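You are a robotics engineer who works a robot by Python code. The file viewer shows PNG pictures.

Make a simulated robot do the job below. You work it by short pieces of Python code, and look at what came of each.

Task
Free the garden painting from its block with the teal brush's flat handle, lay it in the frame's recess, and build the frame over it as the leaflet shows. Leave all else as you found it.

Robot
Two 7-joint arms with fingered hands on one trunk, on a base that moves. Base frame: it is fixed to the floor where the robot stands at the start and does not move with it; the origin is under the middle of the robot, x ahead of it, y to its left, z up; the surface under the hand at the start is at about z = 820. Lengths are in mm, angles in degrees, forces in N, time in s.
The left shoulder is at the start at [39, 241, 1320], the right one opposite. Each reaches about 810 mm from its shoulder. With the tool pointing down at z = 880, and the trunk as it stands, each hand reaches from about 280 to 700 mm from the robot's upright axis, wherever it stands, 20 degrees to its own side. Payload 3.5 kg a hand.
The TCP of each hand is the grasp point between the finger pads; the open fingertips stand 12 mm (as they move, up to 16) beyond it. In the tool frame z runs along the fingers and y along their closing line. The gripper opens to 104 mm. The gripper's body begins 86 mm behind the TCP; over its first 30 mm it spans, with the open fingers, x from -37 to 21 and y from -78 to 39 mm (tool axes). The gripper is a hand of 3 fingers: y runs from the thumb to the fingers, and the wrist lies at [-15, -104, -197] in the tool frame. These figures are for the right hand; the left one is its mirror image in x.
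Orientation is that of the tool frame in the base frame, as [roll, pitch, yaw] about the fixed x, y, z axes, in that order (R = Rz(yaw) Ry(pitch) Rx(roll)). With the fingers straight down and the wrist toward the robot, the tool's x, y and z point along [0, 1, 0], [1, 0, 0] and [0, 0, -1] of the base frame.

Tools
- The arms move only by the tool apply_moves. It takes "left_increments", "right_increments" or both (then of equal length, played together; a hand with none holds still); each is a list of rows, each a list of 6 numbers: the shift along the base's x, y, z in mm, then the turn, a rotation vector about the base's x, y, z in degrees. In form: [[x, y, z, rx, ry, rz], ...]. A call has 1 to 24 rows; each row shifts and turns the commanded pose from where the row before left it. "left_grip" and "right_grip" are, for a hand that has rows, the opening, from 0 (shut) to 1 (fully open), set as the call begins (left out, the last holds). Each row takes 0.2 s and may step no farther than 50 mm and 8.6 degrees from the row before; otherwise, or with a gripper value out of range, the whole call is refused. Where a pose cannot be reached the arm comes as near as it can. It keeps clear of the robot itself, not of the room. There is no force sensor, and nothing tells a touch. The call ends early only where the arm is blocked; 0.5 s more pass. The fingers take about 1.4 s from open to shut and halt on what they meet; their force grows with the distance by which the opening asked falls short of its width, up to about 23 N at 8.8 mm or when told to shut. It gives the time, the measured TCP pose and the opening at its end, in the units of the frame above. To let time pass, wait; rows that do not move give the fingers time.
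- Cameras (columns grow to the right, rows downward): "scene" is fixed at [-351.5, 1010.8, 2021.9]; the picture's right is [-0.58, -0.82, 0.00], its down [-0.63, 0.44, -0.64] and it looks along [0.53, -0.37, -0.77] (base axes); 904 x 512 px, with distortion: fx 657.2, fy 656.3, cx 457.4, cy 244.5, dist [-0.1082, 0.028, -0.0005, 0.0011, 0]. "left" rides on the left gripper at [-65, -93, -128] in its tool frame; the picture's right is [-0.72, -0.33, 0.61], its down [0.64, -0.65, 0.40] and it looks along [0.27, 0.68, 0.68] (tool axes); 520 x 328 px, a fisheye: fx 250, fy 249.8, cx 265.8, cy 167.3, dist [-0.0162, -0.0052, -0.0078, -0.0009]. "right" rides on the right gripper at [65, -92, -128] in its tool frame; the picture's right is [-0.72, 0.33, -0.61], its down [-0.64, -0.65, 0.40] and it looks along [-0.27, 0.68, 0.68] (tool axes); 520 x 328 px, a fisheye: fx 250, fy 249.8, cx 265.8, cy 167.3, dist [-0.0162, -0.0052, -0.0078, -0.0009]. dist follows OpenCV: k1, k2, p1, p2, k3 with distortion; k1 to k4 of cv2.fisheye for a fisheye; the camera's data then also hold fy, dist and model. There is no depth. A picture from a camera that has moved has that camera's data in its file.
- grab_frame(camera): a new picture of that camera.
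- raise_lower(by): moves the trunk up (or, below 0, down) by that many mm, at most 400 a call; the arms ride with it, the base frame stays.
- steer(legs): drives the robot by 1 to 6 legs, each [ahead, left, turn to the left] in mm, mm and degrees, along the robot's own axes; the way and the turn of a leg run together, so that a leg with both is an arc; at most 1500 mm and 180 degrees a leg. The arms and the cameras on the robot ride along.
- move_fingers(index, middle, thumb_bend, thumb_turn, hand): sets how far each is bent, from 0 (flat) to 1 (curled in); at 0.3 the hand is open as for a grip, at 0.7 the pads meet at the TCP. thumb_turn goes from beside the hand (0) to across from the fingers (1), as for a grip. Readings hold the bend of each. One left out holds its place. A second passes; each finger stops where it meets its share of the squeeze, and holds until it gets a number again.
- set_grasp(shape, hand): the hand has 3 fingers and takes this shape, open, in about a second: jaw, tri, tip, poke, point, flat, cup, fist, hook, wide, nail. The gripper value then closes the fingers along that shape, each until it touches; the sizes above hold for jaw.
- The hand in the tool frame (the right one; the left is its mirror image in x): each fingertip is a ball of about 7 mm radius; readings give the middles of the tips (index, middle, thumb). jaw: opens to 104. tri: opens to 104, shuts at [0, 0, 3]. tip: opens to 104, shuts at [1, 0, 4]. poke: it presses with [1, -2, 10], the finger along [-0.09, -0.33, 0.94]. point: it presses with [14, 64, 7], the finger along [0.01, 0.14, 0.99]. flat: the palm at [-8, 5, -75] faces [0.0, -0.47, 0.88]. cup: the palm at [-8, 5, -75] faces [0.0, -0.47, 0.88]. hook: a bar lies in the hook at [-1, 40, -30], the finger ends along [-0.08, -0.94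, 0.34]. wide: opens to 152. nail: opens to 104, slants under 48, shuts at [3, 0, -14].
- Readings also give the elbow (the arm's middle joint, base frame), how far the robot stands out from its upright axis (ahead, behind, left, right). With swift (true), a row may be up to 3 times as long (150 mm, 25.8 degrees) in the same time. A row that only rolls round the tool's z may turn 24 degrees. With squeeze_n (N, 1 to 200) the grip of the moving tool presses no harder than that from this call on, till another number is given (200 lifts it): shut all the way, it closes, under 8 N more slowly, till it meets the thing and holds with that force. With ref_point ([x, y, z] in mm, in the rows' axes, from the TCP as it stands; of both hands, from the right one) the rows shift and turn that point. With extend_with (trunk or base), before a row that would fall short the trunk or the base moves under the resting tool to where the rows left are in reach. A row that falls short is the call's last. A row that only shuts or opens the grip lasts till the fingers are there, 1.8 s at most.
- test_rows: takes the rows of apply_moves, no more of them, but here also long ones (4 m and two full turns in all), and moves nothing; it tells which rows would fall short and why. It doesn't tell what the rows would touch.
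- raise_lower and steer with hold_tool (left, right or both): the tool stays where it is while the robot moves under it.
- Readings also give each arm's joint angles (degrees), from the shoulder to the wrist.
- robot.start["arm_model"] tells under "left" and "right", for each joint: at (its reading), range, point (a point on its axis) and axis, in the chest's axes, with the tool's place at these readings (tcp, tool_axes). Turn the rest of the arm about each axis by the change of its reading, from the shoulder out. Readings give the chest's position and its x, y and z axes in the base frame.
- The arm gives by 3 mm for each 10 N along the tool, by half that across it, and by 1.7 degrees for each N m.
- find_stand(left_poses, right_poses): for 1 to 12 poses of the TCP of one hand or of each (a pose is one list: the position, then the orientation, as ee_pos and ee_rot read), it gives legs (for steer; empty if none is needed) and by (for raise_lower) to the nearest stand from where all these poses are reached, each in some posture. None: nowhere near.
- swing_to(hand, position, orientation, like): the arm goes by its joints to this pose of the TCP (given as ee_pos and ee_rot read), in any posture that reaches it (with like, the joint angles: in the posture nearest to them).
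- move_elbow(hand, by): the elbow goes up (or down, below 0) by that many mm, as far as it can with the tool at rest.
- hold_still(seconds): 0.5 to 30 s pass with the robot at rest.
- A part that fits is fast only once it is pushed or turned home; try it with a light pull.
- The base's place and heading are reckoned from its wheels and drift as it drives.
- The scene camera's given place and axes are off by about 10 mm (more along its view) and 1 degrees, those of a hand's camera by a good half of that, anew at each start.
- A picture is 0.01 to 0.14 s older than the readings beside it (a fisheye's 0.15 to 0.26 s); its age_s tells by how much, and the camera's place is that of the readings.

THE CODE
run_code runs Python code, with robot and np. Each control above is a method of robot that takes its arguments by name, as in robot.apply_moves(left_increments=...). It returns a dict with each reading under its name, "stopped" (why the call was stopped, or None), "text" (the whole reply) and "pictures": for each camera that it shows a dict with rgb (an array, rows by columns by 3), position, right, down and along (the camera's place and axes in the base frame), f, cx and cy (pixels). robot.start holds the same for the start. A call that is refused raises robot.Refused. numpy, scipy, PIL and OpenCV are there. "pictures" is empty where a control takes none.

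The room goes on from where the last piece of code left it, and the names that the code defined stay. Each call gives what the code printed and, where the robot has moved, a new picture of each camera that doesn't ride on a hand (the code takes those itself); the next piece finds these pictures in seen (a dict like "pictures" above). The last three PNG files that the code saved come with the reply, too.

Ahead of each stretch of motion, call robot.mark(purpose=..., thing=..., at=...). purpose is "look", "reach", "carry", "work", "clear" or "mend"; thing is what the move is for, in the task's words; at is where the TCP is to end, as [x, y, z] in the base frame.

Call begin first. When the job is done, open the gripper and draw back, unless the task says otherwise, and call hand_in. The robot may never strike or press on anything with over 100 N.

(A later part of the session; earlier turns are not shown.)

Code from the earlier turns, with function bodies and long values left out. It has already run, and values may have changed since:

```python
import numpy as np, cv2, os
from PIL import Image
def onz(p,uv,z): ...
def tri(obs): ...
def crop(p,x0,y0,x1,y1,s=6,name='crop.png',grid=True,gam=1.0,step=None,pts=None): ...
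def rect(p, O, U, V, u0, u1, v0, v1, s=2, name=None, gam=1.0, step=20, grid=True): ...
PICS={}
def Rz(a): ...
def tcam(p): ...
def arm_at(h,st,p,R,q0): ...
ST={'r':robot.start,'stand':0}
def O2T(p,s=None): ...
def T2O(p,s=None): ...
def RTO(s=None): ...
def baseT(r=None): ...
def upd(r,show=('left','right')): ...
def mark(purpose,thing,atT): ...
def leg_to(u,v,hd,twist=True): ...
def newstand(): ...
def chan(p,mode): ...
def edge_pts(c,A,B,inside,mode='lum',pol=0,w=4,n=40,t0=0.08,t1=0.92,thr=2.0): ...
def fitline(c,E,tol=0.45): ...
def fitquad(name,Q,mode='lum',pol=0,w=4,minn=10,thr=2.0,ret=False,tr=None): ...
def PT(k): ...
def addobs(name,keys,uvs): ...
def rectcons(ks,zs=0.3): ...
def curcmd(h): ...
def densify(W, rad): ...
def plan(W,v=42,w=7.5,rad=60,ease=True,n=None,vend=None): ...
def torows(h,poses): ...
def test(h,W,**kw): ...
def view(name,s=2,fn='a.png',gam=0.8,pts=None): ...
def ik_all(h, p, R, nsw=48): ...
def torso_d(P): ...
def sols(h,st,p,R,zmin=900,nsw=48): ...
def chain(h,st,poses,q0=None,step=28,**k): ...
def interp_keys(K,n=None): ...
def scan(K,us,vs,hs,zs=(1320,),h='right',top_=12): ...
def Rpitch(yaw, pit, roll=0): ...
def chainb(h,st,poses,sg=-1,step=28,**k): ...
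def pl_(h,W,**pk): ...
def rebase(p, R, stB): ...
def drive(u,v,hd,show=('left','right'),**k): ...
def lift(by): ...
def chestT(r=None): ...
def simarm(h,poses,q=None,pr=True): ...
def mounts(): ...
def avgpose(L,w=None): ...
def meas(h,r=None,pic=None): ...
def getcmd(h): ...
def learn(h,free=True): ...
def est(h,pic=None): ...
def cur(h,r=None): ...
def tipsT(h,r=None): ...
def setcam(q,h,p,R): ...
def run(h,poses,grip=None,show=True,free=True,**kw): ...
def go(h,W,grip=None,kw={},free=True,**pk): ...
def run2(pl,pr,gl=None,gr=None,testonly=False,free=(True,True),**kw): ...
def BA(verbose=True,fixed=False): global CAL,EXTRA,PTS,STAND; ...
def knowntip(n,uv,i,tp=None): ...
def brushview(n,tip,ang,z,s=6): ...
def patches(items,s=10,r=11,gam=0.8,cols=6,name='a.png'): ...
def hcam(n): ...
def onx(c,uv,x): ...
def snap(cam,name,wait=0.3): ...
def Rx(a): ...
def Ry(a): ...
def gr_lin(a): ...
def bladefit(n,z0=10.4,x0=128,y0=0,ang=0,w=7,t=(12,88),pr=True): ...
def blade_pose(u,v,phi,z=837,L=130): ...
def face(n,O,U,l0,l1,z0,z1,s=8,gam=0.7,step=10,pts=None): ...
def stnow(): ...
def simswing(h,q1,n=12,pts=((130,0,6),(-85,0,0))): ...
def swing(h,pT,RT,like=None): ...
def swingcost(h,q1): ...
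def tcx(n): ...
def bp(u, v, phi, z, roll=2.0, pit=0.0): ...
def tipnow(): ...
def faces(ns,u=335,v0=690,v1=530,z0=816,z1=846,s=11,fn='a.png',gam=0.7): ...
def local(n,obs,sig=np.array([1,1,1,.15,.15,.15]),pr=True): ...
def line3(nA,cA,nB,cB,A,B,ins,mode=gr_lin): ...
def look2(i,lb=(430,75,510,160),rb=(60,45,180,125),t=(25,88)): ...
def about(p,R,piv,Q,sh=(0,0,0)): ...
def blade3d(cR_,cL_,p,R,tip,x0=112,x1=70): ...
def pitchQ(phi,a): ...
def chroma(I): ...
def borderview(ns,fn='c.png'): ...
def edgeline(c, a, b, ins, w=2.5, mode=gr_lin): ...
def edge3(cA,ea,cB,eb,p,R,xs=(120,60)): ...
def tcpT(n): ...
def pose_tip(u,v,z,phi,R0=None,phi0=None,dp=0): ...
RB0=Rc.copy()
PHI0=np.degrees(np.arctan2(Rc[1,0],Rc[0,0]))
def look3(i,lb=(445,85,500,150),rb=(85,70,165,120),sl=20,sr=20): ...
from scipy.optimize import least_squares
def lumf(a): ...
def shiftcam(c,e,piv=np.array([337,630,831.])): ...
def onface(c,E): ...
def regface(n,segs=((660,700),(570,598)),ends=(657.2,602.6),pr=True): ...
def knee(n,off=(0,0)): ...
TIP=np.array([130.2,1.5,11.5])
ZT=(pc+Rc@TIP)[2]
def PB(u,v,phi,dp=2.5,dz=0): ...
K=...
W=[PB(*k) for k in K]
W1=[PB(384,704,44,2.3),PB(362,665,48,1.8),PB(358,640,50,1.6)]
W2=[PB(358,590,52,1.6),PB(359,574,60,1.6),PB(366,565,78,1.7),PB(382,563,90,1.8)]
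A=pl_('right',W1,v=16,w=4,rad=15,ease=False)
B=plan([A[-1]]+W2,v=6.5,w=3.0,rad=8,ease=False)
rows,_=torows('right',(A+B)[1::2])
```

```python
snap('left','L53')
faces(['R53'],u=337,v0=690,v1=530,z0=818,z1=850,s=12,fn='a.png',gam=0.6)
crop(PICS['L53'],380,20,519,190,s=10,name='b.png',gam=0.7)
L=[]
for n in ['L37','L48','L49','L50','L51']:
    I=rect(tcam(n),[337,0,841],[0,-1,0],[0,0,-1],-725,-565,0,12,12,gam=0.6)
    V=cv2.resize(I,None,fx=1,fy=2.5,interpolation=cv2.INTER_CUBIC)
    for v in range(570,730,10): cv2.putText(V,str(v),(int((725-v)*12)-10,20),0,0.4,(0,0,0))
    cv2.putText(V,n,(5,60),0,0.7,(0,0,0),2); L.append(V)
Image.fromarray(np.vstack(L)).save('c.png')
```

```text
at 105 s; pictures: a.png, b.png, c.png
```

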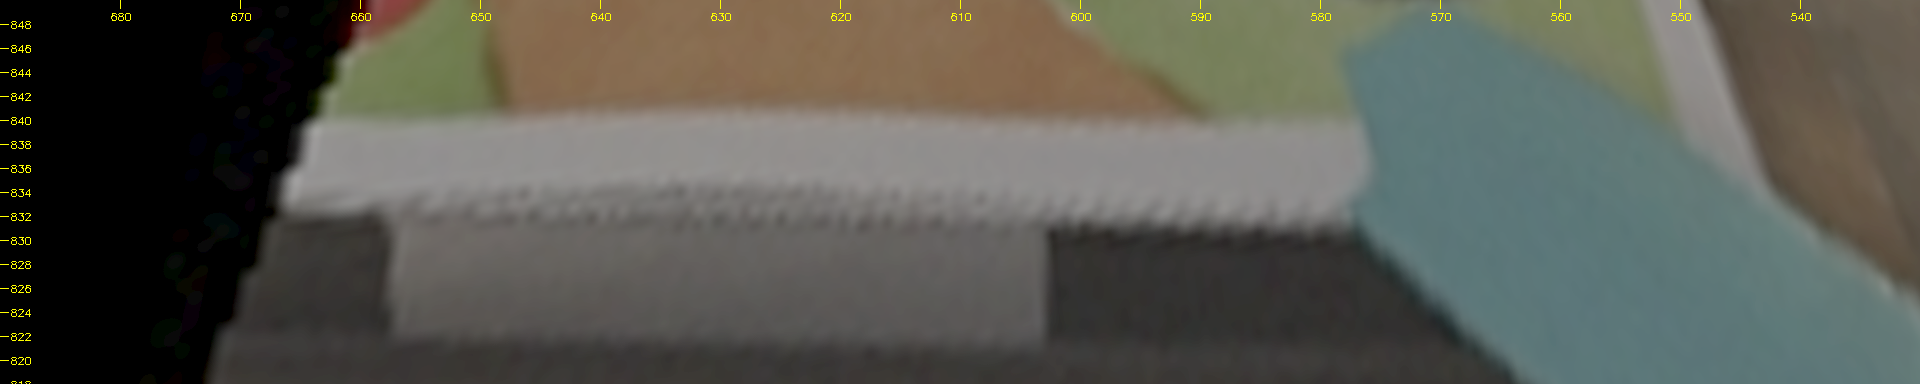

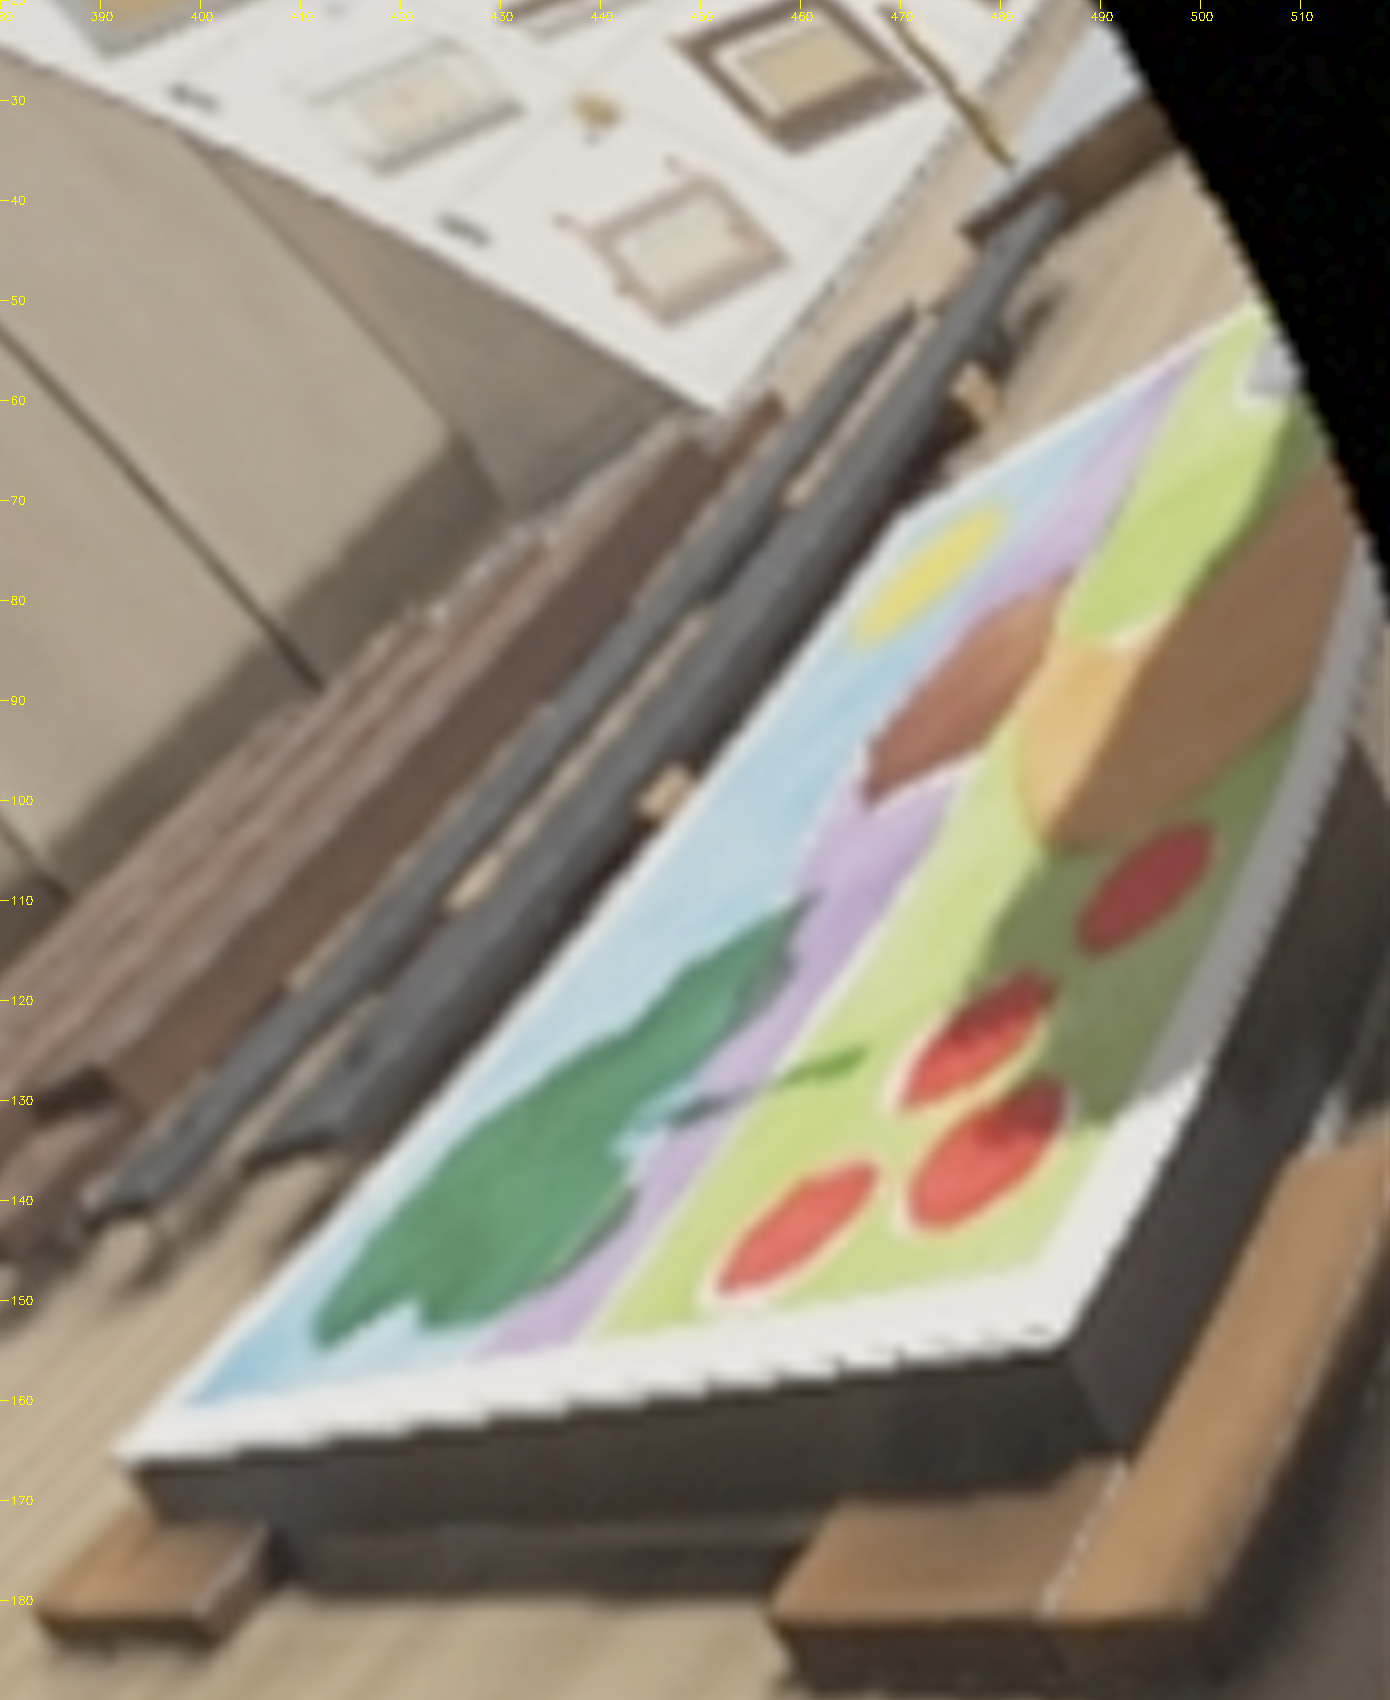

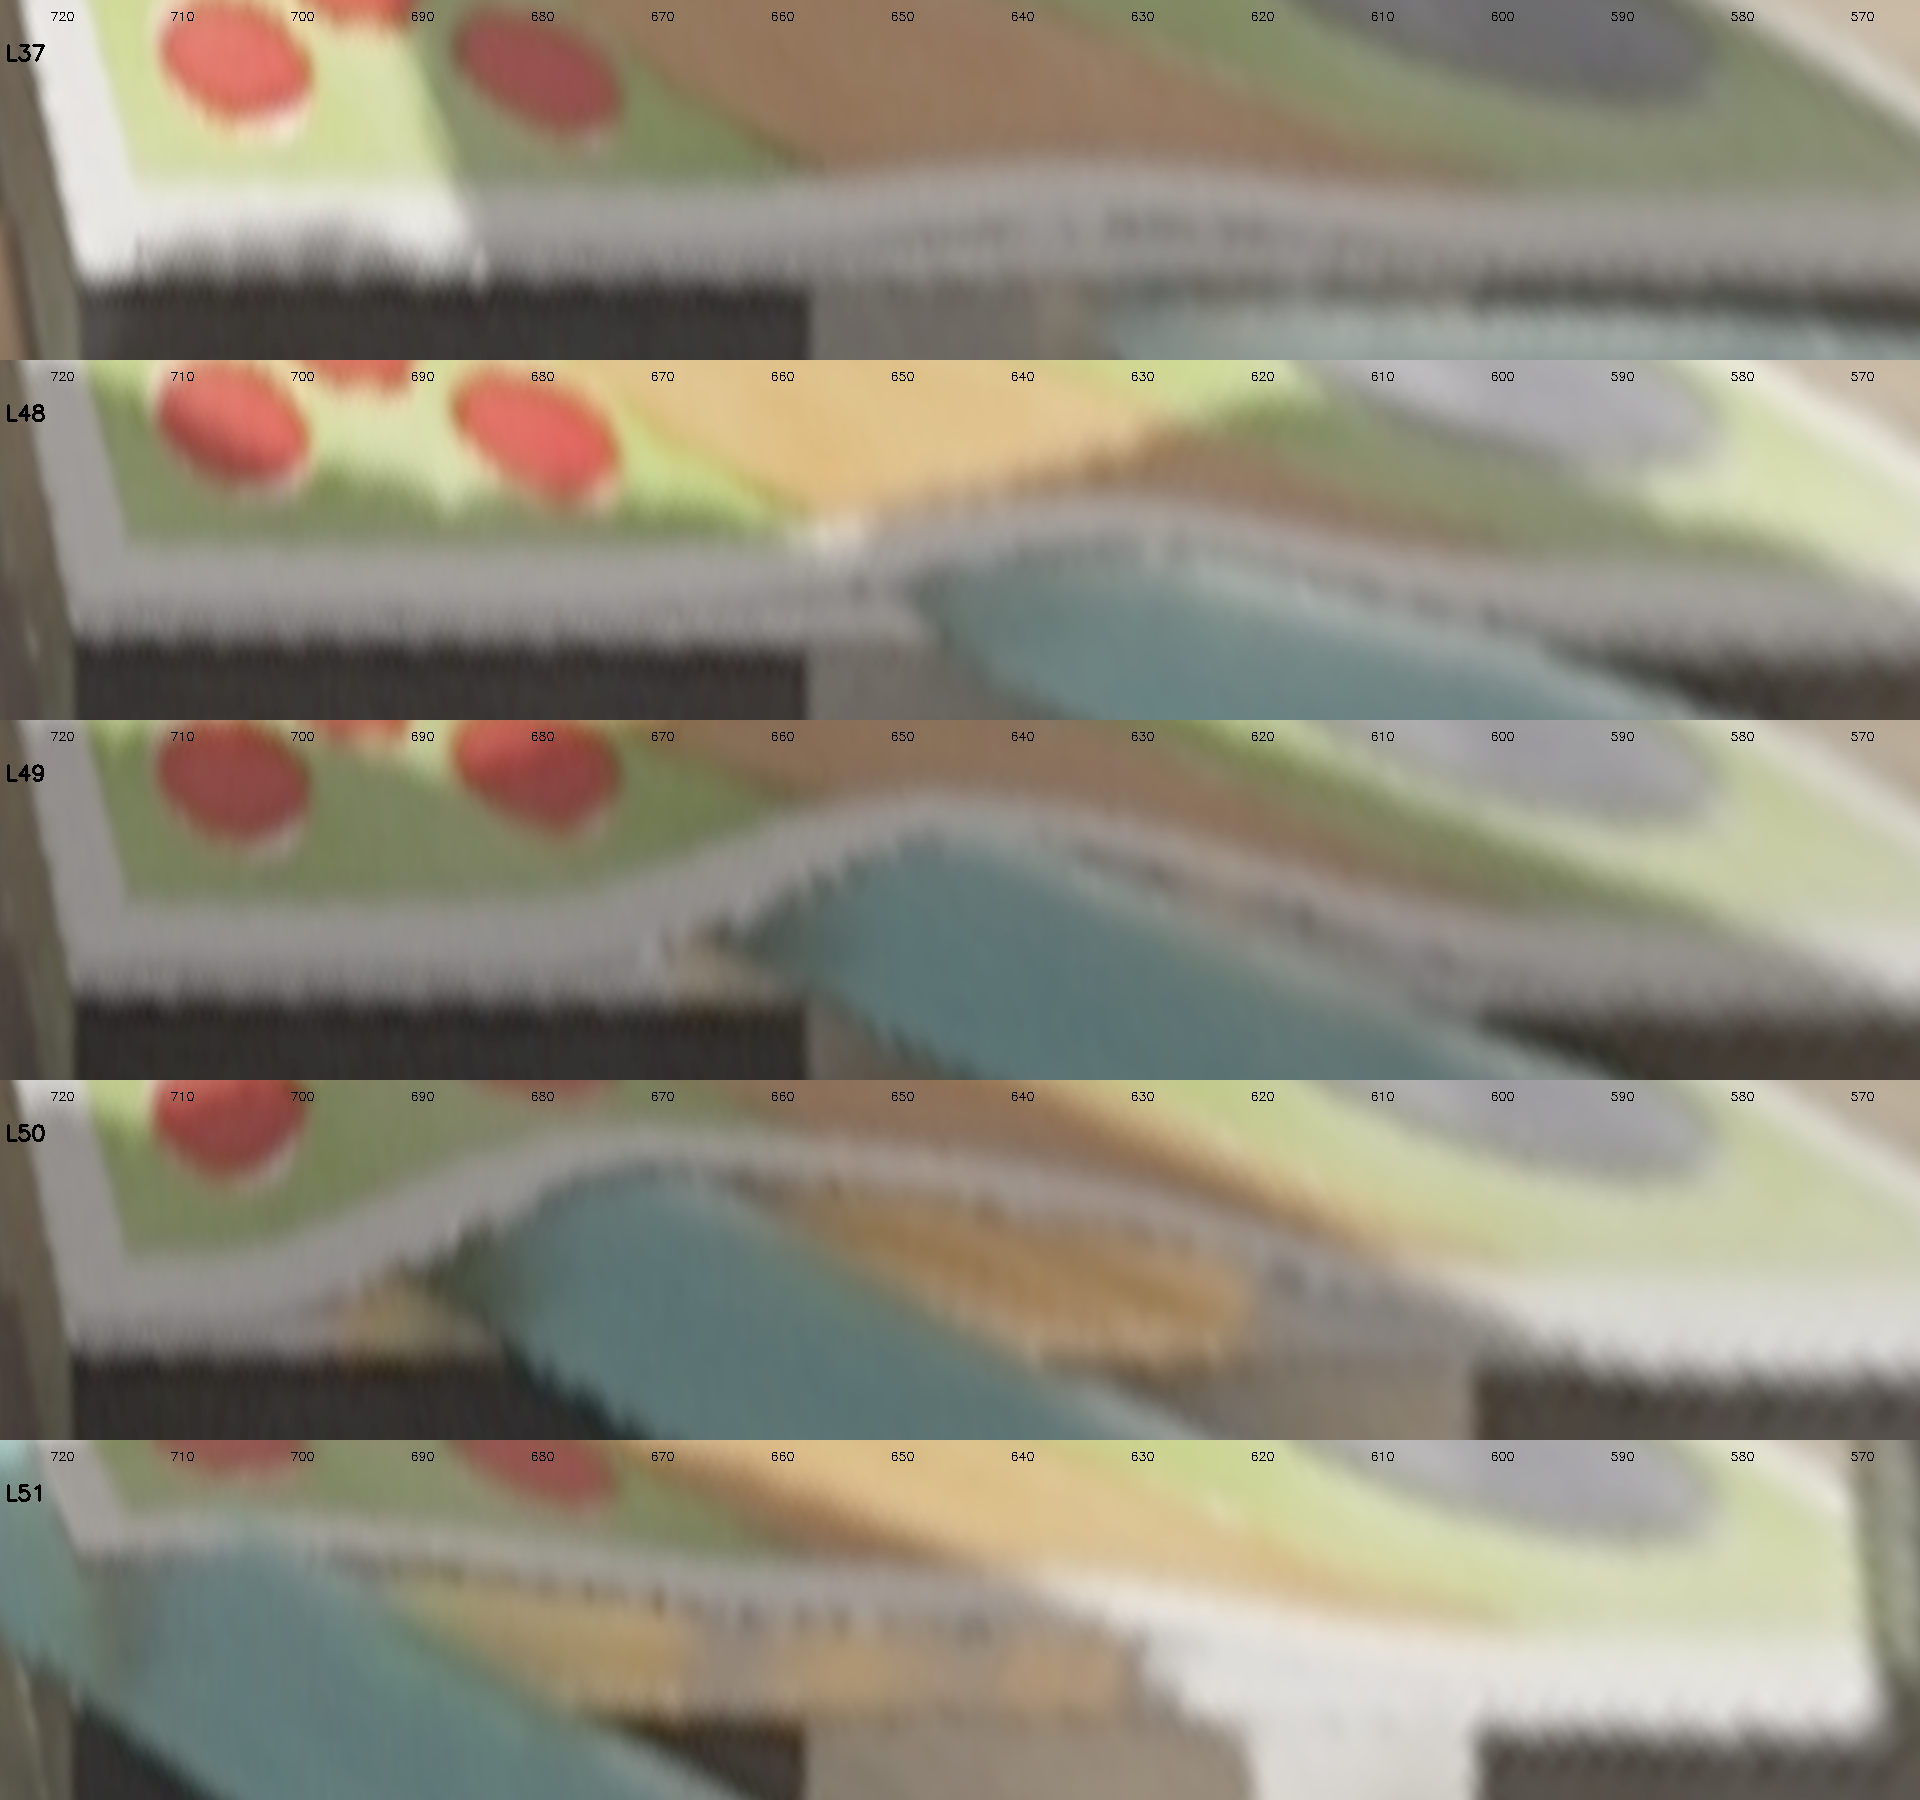

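```python
def PB(u,v,phi,dp=2.5,dz=0,roll=0):
    R=Rz(phi)@Ry(dp)@Rx(roll)@Rz(-PHI0)@RB0; return np.array([u,v,ZT+dz])-R@TIP,R
print(PB(350,600,40,roll=4)[1].round(3))
print(knee('R53',(2,-2)) if 0 else '')
for ph in (40,35,30):
    W=[PB(349,590,50,1.8),PB(349,645,ph+3,1.8),PB(354,645,ph,1.5,roll=3),PB(351,545,ph,1.5,roll=3)]
    print(ph,[w[0].round(0) for w in W]); test('right',W,v=15,w=4,rad=3)
```

```text
[[ 0.768  0.64  -0.028]
 [ 0.641 -0.767  0.023]
 [-0.007 -0.036 -0.999]]

40 [array([264., 491., 842.]), array([252., 558., 842.]), array([253., 562., 842.]), array([250., 462., 842.])]
15 rows: every row is in reach
right fingertips at the last pose, as now bent (base frame): [[76.0, 505.0, 837.0], [68.0, 490.0, 838.0], [46.0, 515.0, 839.0]]
35 [array([264., 491., 842.]), array([245., 566., 842.]), array([246., 572., 842.]), array([243., 472., 842.])]
15 rows: every row is in reach
right fingertips at the last pose, as now bent (base frame): [[66.0, 510.0, 837.0], [57.0, 495.0, 838.0], [37.0, 522.0, 839.0]]
30 [array([264., 491., 842.]), array([239., 576., 842.]), array([240., 581., 842.]), array([237., 481., 842.])]
16 rows: every row is in reach
right fingertips at the last pose, as now bent (base frame): [[57.0, 516.0, 837.0], [47.0, 502.0, 838.0], [29.0, 531.0, 839.0]]
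at 105 s; pictures: scene
```

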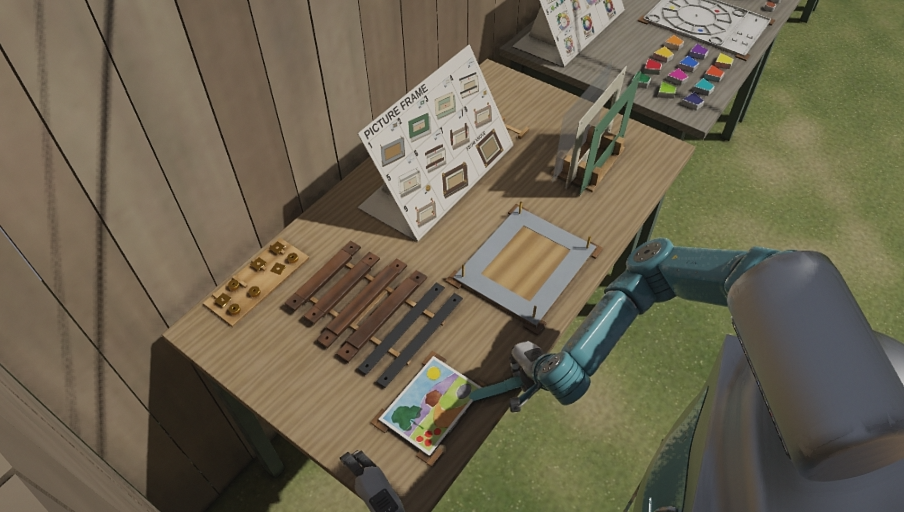

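```python
BU0,BU1,BV0,BV1,BZ=337.0,463.0,542.6,718.6,831.7
def sat(a):
    a=a.astype(float)+8; return -(a.max(-1)-a.min(-1))/a.max(-1)*200
def regpaint(n,segs,pr=True,m=6.0,fitm=False,w=3.5,sig=(2,2,2,.25,.25,.25)):
    # segs: list of (side,a,b): inner border of the white margin; side in N,F,R,L
    c=tcam(n); ce=np.array([400,630.6,BZ]); EE=[]
    for sd,a,b in segs:
        if sd in'NF': x=BU0+m if sd=='N' else BU1-m; A,B=[x,a,BZ],[x,b,BZ]
        else: y=BV0+m if sd=='R' else BV1-m; A,B=[a,y,BZ],[b,y,BZ]
        E=edge_pts(c,A,B,ce,sat,-1,w=w,t0=0,t1=1,thr=3)
        if len(E)>6: nn,inl,rms=fitline(c,E); EE.append((sd,E[inl]))
    def f(e):
        q=shiftcam(c,e,piv=c['position']); out=[]; mm=m+(e[6] if fitm else 0)
        for sd,E in EE:
            P=onz(q,E,BZ); out.append({'N':P[:,0]-BU0-mm,'F':P[:,0]-BU1+mm,'R':P[:,1]-BV0-mm,'L':P[:,1]-BV1+mm}[sd]/np.sqrt(len(E)/6))
        return np.r_[np.concatenate(out)/0.3,e[:6]/np.array(sig),e[6]/2]
    s=least_squares(f,np.zeros(7),loss='soft_l1'); q=shiftcam(c,s.x,piv=c['position'])
    if pr: print(n,s.x.round(2),[(sd,len(E)) for sd,E in EE],'cost',round(s.cost,1))
    return q
for n,sg in(('R43',[('N',560,598),('N',660,680),('R',350,450),('F',552,620)]),('R46',[('N',560,598),('N',660,680),('R',350,450),('F',552,620)]),('R42',[('N',560,598),('R',350,450),('F',552,700),('L',375,450)]),('R41',[('N',560,598),('R',350,450),('F',552,700),('L',375,450)]),('R53',[('N',580,600),('R',360,450),('F',552,600)])):
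    q=regpaint(n,sg); p,R=tcpT(n)
    ch=hcam(n); Rw=np.c_[q['right'],q['down'],q['along']]@np.c_[ch['right'],ch['down'],ch['along']].T; pw=q['position']-Rw@ch['position']
    print('   tip by reading',(p+R@TIP).round(1),'by picture',(pw+Rw@TIP).round(1))
```

```text
R43 [ 0.39  0.73 -1.39 -0.12  0.17  0.39  0.  ] [('N', 40), ('N', 40), ('R', 40), ('F', 24)] cost 4.0
   tip by reading [331.7 623.2 832.8] by picture [331.2 624.2 831.2]
R46 [-0.68  0.01 -1.06 -0.16  0.12  0.37  0.  ] [('N', 40), ('N', 40), ('R', 40), ('F', 15)] cost 3.3
   tip by reading [329.7 628.2 831. ] by picture [328.9 627.6 829.4]
R42 [-1.12  0.52 -0.82 -0.57 -0.1   0.66  0.  ] [('N', 40), ('R', 40), ('F', 34), ('L', 38)] cost 9.2
   tip by reading [357.  708.1 835.7] by picture [354.9 707.3 835.5]
R41 [-0.6   1.14 -0.64 -0.16  0.12  0.42  0.  ] [('N', 40), ('R', 38), ('F', 28), ('L', 38)] cost 5.5
   tip by reading [350.9 686.  835.2] by picture [349.8 687.3 834.3]
R53 [-0.16  0.86 -0.37 -0.11  0.05  0.27  0.  ] [('N', 40), ('R', 40), ('F', 22)] cost 2.0
   tip by reading [358.7 588.5 831. ] by picture [357.8 589.5 830.9]
at 105 s; pictures: none, as the robot has not moved
```

```python
W=[PB(349,586,50,1.8,-1.4),PB(348,610,44,1.8,-1.4),PB(349,640,35,1.8,-1.4)]
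mark('mend','teal brush: bring its handle back under the sheet at the gap',W[-1][0])
go('right',W,v=9,w=2.5,rad=4,free=False)
snap('right','R54')
crop(PICS['R54'],40,40,240,170,s=9,name='a.png',gam=0.7)
faces(['R54'],u=337,v0=690,v1=530,z0=818,z1=850,s=12,fn='b.png',gam=0.6)
```

```text
right t 107.4 [241.1 568.  841.2] z [ 0.022 -0.028 -0.999] y [ 0.575 -0.818  0.035] w 16.8 elb [ 187.  376. 1096.] q [60, 13, -96, 94, 37, -115, 152]
   err [-0.2  1.2  0.3] [-0.17  0.11  0.1 ]
at 107 s; pictures: scene, a.png, b.png
```

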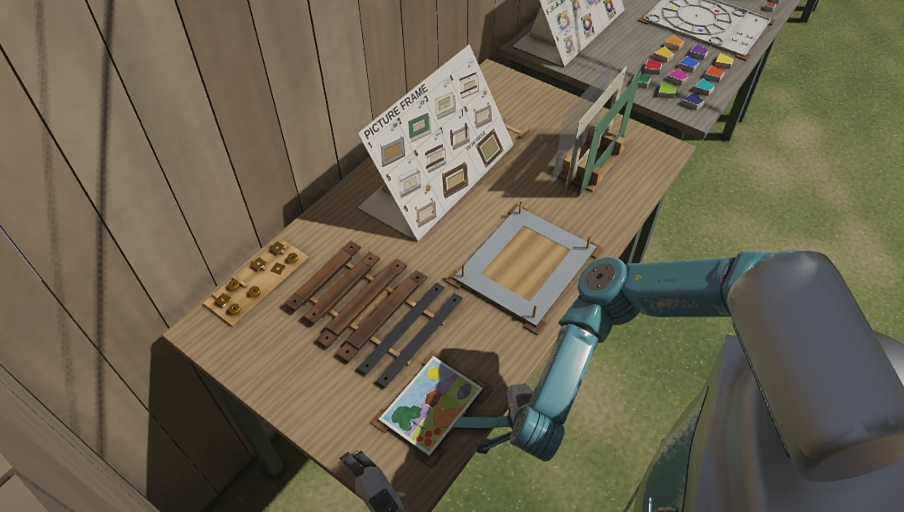

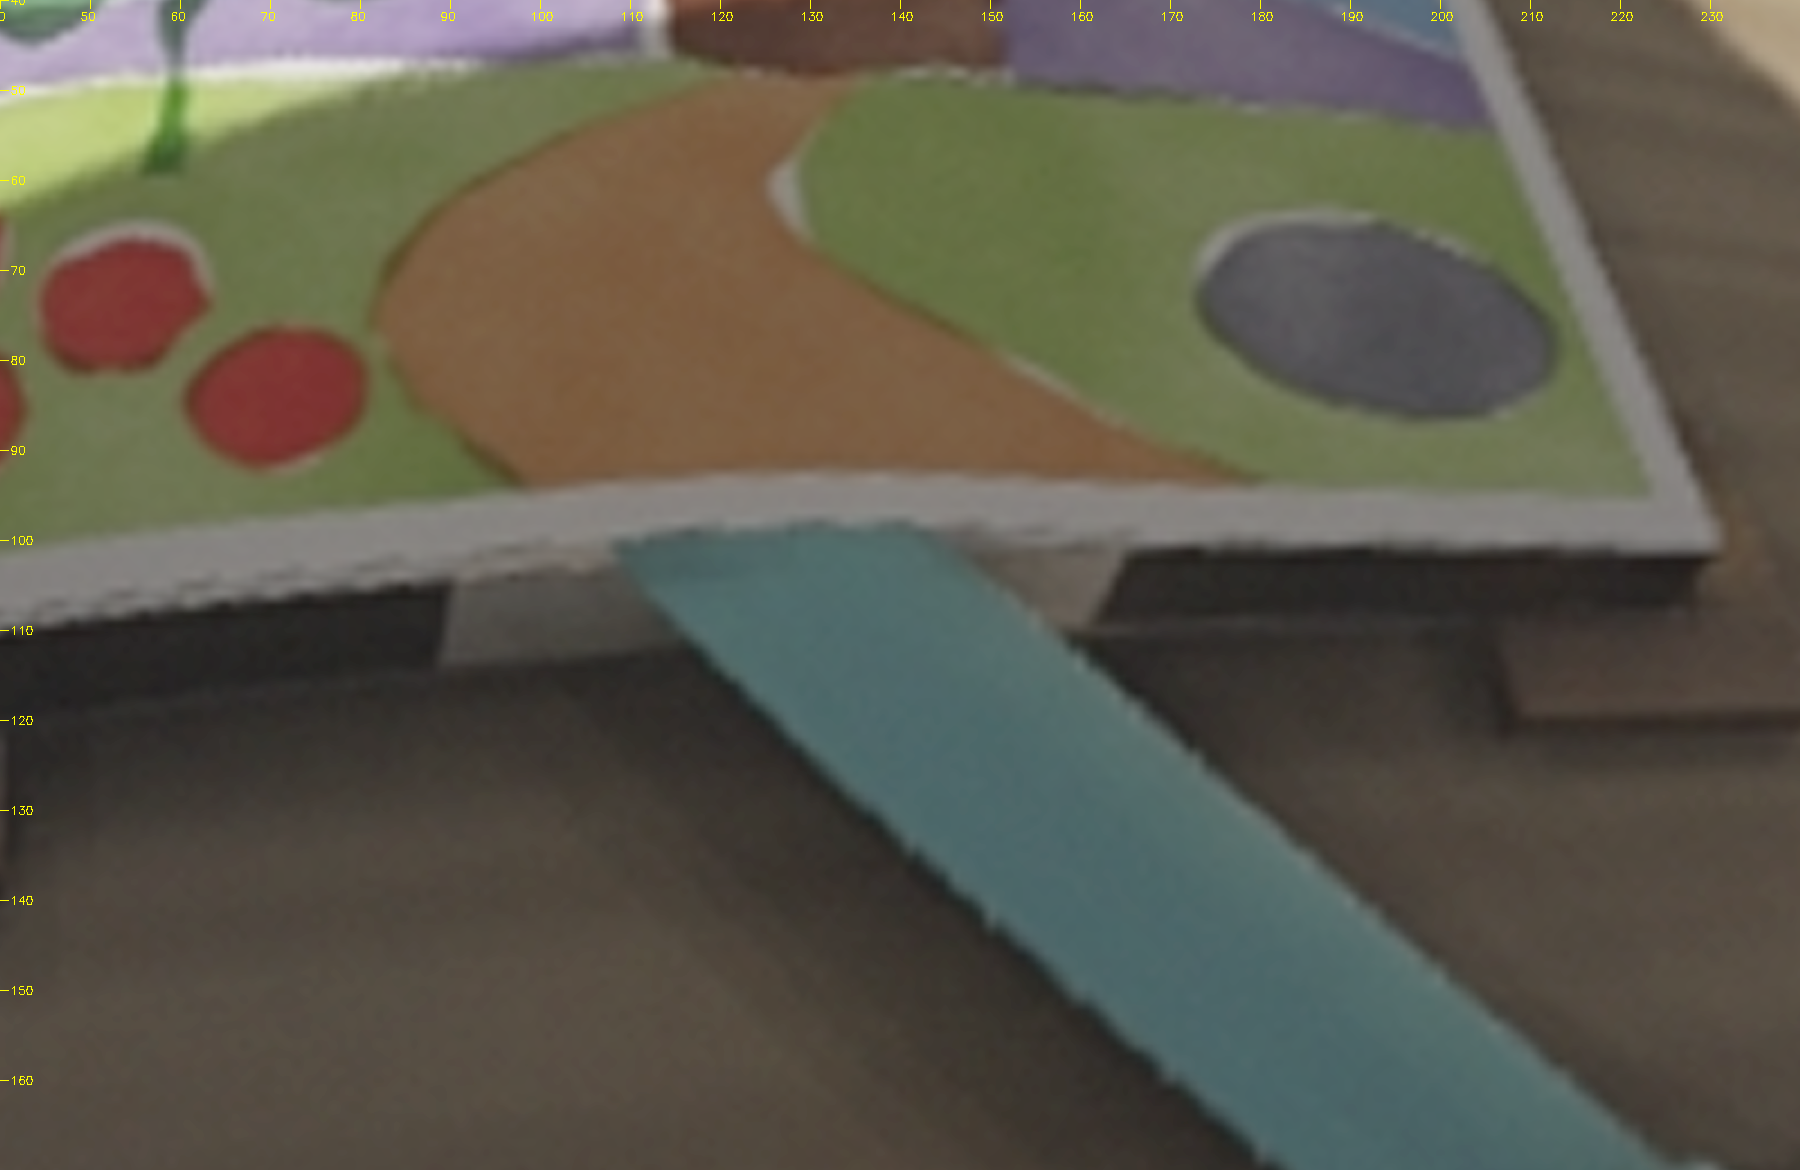

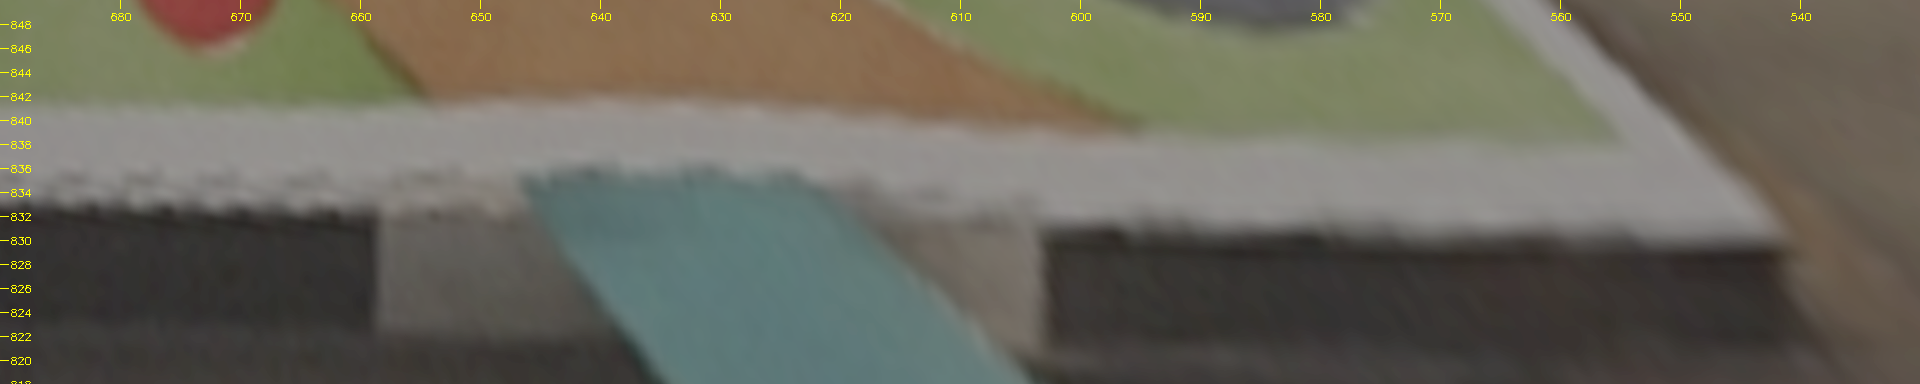

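```python
W=[PB(352,630,35,1.2,-1.2,roll=3),PB(352,598,35,1.2,-1.2,roll=3)]
mark('work','garden painting: cut its glue with the brush handle',W[-1][0])
go('right',W,v=4.5,w=1.5,rad=4,free=False)
snap('right','R55')
crop(PICS['R55'],40,40,330,250,s=6.5,name='a.png',gam=0.7)
faces(['R55'],u=337,v0=690,v1=530,z0=818,z1=850,s=12,fn='b.png',gam=0.6)
print(ST['r']['right_fingertips'])
```

```text
right t 109.9 [243.9 525.6 839.4] z [-0.001  0.021 -1.   ] y [ 0.576 -0.818 -0.018] w 17.5 elb [ 187.  326. 1103.] q [59, 22, -95, 103, 36, -112, 151]
   err [-0.4  1.1 -0.3] [-0.17  0.17  0.24]
[[7.2, 15.0, 3.2], [-12.3, 17.0, 4.1], [-0.8, -15.8, 3.0]]
at 110 s; pictures: scene, a.png, b.png
```

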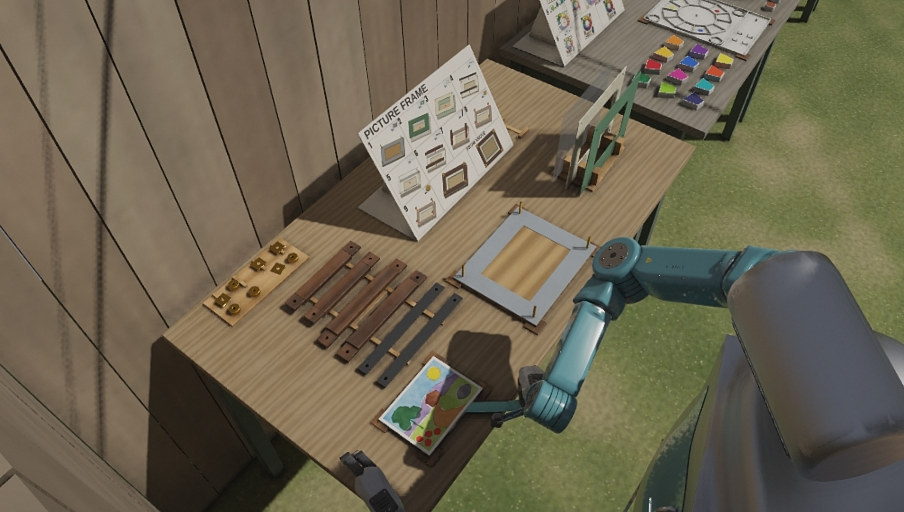

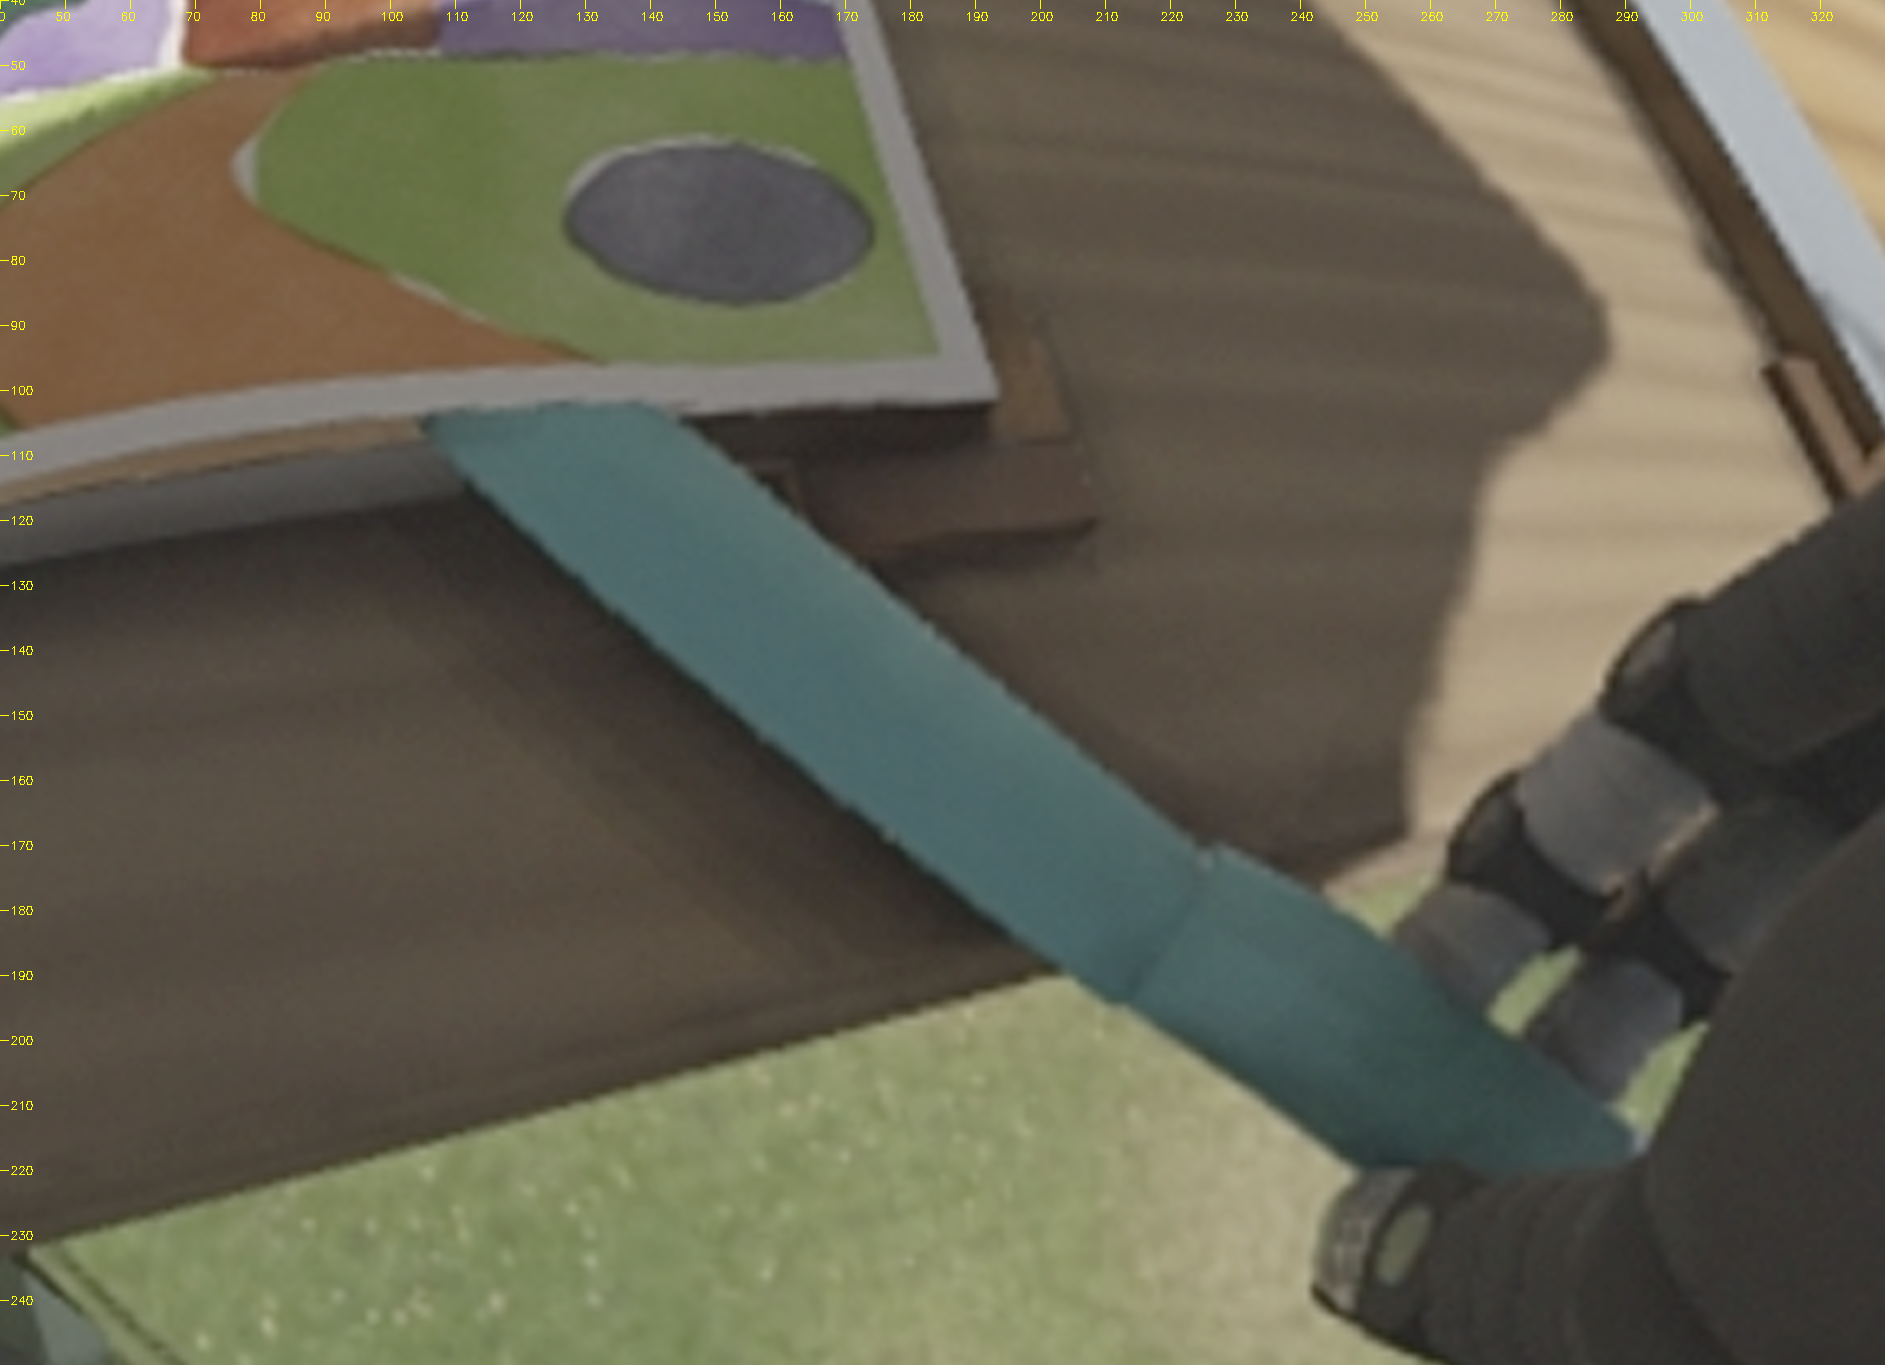

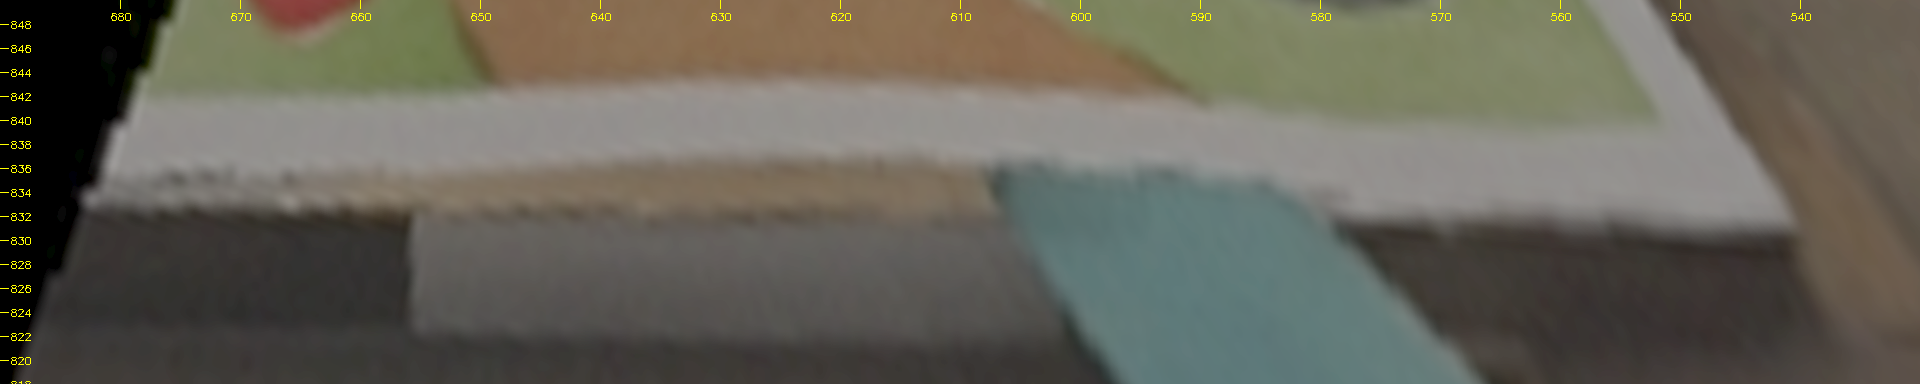

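```python
W=[PB(352,566,36,1.2,-1.2,3),PB(353,558,46,1.2,-1.2,3),PB(362,558,62,1.5,-1.2,3),PB(388,558,68,1.8,-1.2,2.5)]
mark('work','garden painting: cut its glue with the brush handle',W[-1][0])
go('right',W,v=6.5,w=3,rad=4,free=False)
snap('right','R56')
crop(PICS['R56'],20,20,330,250,s=6,name='a.png',gam=0.7)
print(ST['r']['right_fingertips'])
```

```text
right t 115.1 [337.7 438.5 841.7] z [-0.011  0.008 -1.   ] y [ 0.925 -0.379 -0.014] w 17.4 elb [ 186.  222. 1170.] q [70, 45, -106, 107, 26, -79, 118]
   err [0.  0.7 0.6] [-0.    0.24 -0.19]
[[7.2, 15.0, 3.2], [-11.9, 16.2, 3.4], [0.7, -15.9, 3.0]]
at 115 s; pictures: scene, a.png
```

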